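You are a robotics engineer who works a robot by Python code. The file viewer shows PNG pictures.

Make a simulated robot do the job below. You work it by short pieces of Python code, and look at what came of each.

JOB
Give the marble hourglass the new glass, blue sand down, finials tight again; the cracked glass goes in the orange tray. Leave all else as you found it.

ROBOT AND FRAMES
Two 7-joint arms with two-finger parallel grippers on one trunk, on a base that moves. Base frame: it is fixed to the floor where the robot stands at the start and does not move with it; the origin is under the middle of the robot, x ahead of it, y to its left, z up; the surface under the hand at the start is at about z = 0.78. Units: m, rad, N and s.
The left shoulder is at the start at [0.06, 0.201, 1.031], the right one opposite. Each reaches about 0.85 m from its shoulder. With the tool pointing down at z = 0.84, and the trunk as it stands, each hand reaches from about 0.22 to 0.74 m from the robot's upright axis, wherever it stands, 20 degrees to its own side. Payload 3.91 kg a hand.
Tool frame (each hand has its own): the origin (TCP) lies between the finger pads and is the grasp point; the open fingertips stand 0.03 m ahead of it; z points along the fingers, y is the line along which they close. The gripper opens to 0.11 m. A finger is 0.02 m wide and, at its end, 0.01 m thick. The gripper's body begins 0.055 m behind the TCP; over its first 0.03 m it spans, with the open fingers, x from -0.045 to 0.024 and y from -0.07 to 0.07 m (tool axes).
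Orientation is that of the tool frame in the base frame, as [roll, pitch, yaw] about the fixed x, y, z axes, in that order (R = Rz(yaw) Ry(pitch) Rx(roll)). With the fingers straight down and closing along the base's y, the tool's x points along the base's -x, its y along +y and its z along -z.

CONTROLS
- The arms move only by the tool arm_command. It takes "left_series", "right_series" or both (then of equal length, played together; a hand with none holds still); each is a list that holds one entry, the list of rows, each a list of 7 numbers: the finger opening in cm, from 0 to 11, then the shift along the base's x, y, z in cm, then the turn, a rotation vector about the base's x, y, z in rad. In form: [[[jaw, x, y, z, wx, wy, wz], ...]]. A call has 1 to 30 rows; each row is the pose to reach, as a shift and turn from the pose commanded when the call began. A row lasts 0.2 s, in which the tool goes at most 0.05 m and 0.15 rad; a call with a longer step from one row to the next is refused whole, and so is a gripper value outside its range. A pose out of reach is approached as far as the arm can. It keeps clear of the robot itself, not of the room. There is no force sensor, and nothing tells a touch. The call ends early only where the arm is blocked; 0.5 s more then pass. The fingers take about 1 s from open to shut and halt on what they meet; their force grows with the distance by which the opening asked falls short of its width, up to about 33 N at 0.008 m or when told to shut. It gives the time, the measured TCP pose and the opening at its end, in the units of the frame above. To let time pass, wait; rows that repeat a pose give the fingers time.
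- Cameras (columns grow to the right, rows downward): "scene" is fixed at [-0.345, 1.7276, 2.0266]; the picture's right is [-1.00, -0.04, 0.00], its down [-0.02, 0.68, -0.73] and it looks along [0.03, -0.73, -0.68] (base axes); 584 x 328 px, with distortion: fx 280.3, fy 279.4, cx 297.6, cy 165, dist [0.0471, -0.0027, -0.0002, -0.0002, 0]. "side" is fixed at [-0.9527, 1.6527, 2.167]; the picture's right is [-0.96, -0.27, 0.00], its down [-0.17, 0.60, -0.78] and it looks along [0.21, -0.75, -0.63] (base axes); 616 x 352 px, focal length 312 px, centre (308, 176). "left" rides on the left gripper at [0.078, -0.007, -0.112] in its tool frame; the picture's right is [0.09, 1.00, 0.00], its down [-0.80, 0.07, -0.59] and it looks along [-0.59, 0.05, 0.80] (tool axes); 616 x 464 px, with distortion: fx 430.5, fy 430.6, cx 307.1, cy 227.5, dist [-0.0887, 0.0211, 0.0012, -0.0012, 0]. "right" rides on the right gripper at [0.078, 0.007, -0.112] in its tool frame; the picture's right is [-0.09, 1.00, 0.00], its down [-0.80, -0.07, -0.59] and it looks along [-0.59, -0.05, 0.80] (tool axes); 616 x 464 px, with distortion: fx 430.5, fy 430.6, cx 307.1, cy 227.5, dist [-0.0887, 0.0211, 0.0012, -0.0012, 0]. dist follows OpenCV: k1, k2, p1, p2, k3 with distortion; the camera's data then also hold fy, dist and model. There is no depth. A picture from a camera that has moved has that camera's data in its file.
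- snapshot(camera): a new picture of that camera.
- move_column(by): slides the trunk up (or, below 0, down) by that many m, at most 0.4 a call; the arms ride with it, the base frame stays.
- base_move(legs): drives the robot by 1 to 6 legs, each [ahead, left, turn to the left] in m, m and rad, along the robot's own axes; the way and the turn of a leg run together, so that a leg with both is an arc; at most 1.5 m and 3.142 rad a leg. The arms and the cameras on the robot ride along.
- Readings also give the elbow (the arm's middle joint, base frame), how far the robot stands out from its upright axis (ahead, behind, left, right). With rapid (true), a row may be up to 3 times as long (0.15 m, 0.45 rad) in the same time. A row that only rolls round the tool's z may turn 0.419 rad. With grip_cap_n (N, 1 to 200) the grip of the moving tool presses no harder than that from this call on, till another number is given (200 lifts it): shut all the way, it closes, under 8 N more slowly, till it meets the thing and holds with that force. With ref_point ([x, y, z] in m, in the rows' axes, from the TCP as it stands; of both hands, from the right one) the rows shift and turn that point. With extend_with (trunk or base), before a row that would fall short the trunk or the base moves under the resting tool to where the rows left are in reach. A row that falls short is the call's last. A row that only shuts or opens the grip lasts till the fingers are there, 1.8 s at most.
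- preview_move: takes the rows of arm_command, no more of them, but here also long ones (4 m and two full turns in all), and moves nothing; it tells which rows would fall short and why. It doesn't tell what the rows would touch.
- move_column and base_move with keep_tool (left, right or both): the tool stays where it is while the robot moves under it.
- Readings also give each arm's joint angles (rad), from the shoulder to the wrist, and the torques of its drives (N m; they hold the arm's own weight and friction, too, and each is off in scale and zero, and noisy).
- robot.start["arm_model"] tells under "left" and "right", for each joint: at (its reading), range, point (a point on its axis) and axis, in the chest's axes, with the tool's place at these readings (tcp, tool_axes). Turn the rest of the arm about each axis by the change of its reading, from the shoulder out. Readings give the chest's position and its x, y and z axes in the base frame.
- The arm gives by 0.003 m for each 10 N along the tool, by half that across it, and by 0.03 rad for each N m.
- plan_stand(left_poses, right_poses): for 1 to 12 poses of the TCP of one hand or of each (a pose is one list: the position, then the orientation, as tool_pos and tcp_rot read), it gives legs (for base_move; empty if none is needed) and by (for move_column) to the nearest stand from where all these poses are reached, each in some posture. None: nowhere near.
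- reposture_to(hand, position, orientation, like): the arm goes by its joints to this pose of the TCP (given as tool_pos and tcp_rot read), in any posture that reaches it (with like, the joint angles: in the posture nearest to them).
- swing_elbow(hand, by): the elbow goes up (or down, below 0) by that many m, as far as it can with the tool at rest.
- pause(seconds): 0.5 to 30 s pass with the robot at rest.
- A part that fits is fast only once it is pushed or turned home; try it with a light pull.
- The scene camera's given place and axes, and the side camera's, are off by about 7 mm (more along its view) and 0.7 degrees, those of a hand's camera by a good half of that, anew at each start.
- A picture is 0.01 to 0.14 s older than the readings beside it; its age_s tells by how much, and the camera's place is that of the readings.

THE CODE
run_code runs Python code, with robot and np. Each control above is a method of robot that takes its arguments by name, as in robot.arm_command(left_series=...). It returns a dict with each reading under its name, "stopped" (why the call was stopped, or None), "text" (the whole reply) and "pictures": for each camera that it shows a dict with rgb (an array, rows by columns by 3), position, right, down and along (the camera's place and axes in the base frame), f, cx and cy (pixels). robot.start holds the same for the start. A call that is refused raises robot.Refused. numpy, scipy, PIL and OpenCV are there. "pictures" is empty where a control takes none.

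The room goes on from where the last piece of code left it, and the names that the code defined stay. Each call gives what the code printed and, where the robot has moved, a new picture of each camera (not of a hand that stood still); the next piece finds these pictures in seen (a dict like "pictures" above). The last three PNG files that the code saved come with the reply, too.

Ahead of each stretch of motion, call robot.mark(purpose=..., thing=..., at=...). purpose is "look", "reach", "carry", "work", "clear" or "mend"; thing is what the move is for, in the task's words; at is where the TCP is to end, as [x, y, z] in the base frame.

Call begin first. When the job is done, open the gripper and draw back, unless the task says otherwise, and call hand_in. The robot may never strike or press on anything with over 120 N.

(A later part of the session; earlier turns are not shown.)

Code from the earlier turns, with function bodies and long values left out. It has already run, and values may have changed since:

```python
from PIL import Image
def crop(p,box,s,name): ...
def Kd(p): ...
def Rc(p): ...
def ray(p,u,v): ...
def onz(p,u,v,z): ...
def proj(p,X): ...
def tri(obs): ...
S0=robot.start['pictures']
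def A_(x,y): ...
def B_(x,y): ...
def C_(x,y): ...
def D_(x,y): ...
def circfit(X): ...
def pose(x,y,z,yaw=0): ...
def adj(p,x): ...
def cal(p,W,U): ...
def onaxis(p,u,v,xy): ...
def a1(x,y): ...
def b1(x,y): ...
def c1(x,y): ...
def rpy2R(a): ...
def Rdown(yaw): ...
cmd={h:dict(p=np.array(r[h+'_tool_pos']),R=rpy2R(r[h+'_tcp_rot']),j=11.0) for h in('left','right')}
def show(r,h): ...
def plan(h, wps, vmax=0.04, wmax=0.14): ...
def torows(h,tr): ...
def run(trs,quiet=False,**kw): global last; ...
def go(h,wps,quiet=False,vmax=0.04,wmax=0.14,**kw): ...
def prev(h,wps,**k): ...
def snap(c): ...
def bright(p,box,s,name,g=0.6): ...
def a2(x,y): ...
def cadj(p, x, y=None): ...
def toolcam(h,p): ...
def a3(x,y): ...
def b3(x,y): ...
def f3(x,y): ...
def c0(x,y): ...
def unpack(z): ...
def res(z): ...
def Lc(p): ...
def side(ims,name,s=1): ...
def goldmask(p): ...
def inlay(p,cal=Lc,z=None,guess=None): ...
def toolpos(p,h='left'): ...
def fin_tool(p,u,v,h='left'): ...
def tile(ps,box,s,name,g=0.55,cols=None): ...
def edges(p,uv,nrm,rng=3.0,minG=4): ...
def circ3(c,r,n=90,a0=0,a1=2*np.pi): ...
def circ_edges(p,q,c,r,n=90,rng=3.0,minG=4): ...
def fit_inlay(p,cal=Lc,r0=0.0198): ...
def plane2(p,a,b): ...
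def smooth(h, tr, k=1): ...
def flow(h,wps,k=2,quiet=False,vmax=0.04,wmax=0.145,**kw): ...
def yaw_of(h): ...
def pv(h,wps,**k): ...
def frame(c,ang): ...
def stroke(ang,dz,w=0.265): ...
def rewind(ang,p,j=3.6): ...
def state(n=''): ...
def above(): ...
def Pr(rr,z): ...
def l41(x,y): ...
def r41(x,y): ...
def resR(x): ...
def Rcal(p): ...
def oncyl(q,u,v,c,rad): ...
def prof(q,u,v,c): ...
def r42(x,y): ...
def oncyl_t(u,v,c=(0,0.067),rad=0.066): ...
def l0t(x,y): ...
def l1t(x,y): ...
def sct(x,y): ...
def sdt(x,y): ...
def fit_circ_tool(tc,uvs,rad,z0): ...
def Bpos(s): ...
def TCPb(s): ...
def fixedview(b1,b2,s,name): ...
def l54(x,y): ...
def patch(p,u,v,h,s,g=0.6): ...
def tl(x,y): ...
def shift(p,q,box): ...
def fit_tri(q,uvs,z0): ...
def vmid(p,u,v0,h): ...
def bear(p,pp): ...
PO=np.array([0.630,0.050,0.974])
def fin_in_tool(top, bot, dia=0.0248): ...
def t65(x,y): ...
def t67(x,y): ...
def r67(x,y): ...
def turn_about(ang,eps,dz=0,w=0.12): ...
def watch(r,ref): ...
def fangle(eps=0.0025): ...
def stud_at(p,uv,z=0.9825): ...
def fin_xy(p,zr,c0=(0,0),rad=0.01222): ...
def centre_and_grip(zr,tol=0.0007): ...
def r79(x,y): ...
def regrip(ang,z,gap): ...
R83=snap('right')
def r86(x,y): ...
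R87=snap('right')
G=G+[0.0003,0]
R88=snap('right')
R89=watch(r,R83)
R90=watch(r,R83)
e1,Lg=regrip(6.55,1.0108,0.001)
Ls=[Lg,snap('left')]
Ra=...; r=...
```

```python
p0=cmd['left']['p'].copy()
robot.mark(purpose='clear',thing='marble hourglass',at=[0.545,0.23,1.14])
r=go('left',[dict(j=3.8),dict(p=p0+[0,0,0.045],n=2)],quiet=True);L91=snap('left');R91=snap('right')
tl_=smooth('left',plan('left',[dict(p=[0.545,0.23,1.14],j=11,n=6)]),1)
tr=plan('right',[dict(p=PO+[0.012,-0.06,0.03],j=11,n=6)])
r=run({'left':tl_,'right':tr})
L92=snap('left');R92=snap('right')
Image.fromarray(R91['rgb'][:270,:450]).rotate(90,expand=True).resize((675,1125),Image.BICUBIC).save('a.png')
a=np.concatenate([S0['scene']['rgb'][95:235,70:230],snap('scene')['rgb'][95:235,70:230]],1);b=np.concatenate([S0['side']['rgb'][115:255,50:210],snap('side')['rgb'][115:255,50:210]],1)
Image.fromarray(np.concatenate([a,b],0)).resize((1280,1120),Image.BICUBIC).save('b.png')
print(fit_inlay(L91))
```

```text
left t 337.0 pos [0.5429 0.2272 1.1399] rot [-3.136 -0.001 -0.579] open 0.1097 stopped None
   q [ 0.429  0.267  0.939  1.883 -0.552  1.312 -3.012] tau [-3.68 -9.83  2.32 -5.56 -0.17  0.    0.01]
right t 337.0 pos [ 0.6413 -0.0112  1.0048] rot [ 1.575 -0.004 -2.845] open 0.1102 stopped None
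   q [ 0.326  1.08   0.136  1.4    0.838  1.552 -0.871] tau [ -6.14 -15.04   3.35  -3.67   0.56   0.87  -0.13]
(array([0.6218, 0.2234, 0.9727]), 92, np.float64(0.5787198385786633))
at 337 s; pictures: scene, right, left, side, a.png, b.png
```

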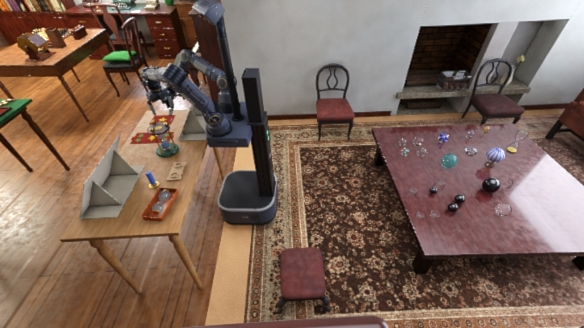

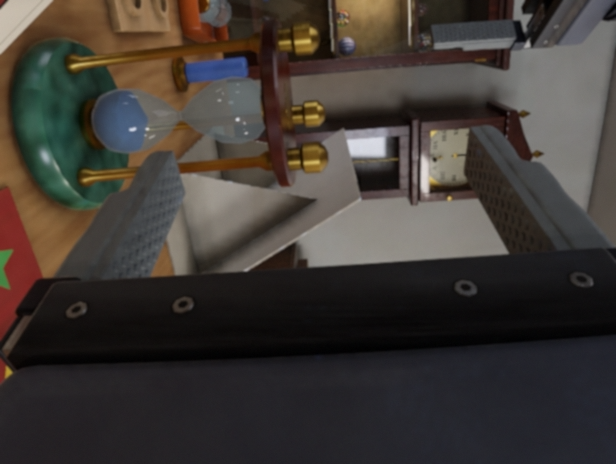

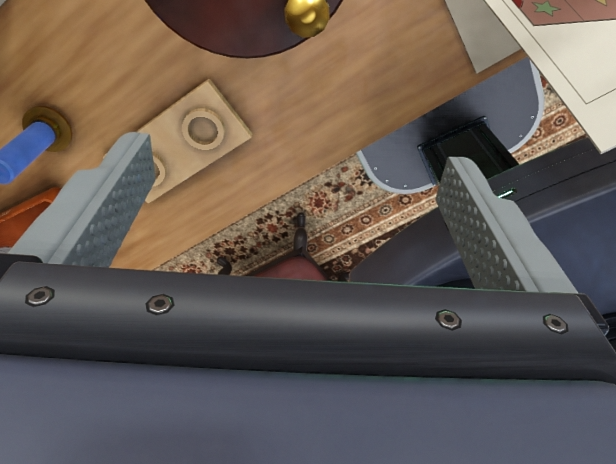

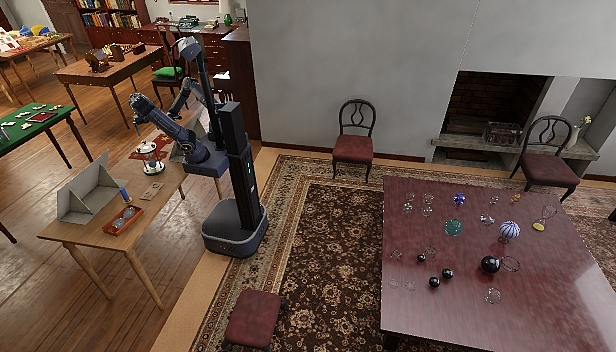

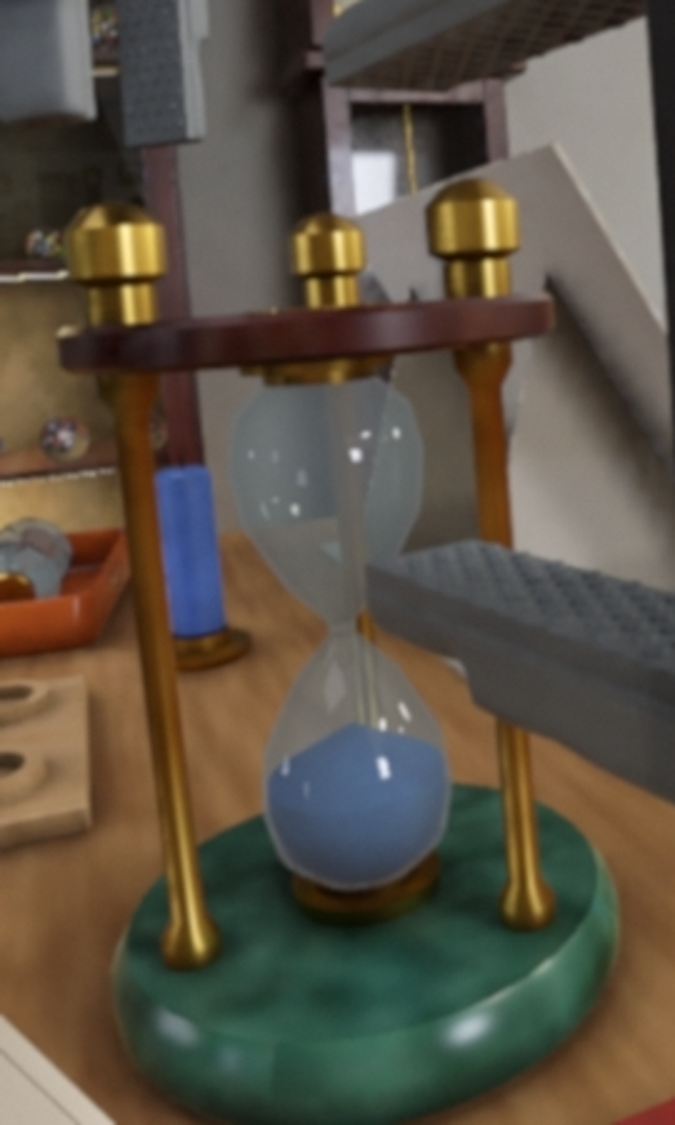

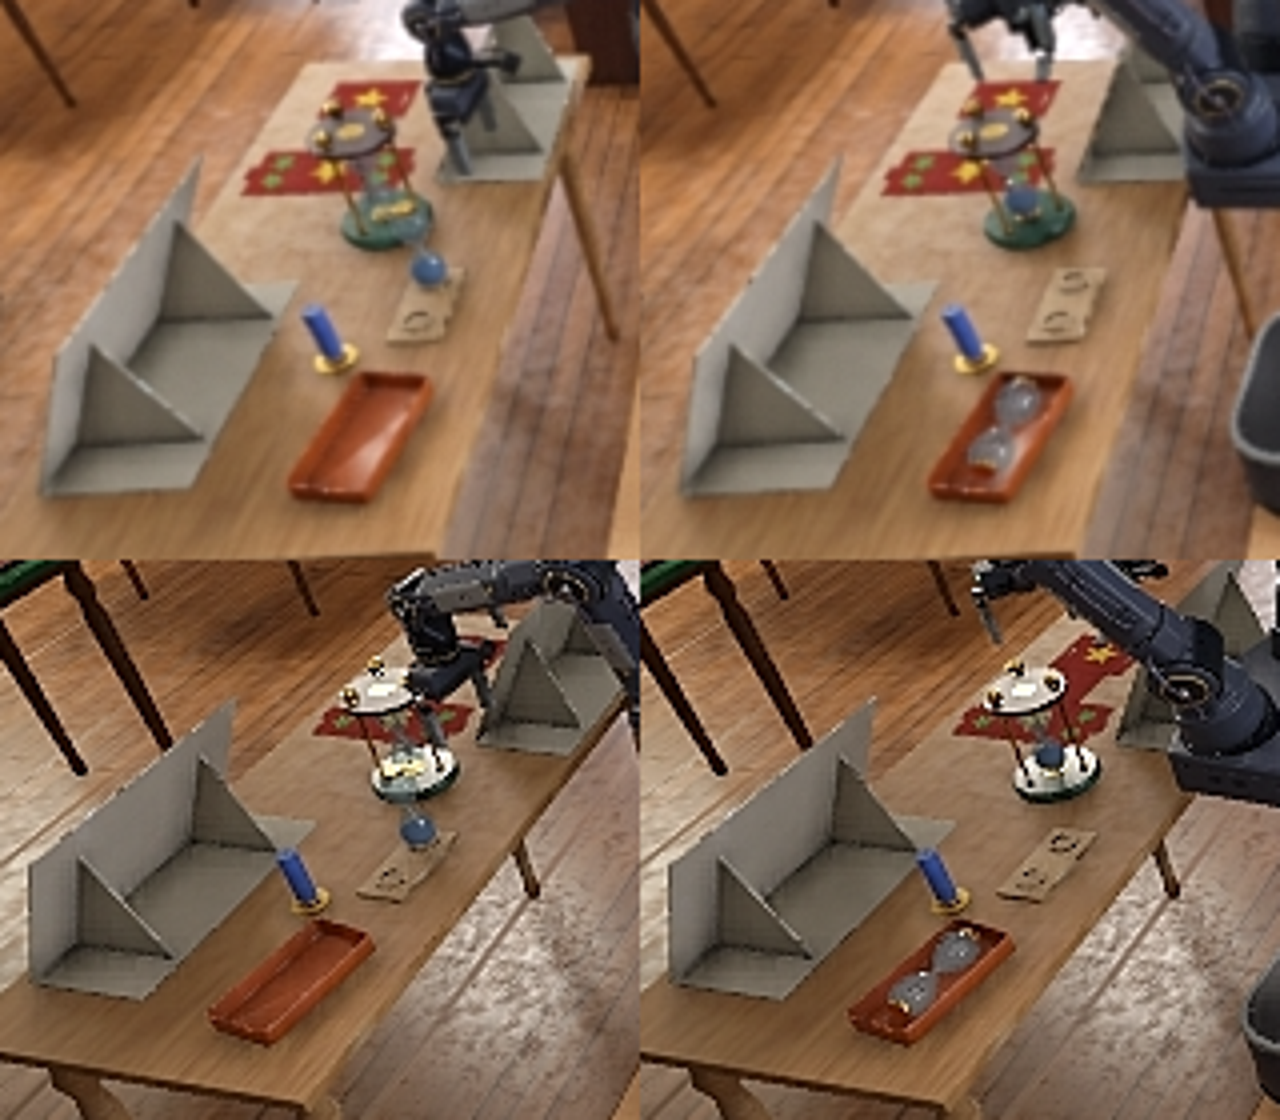

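Request:
hand_in()

```text
Handed in.
```

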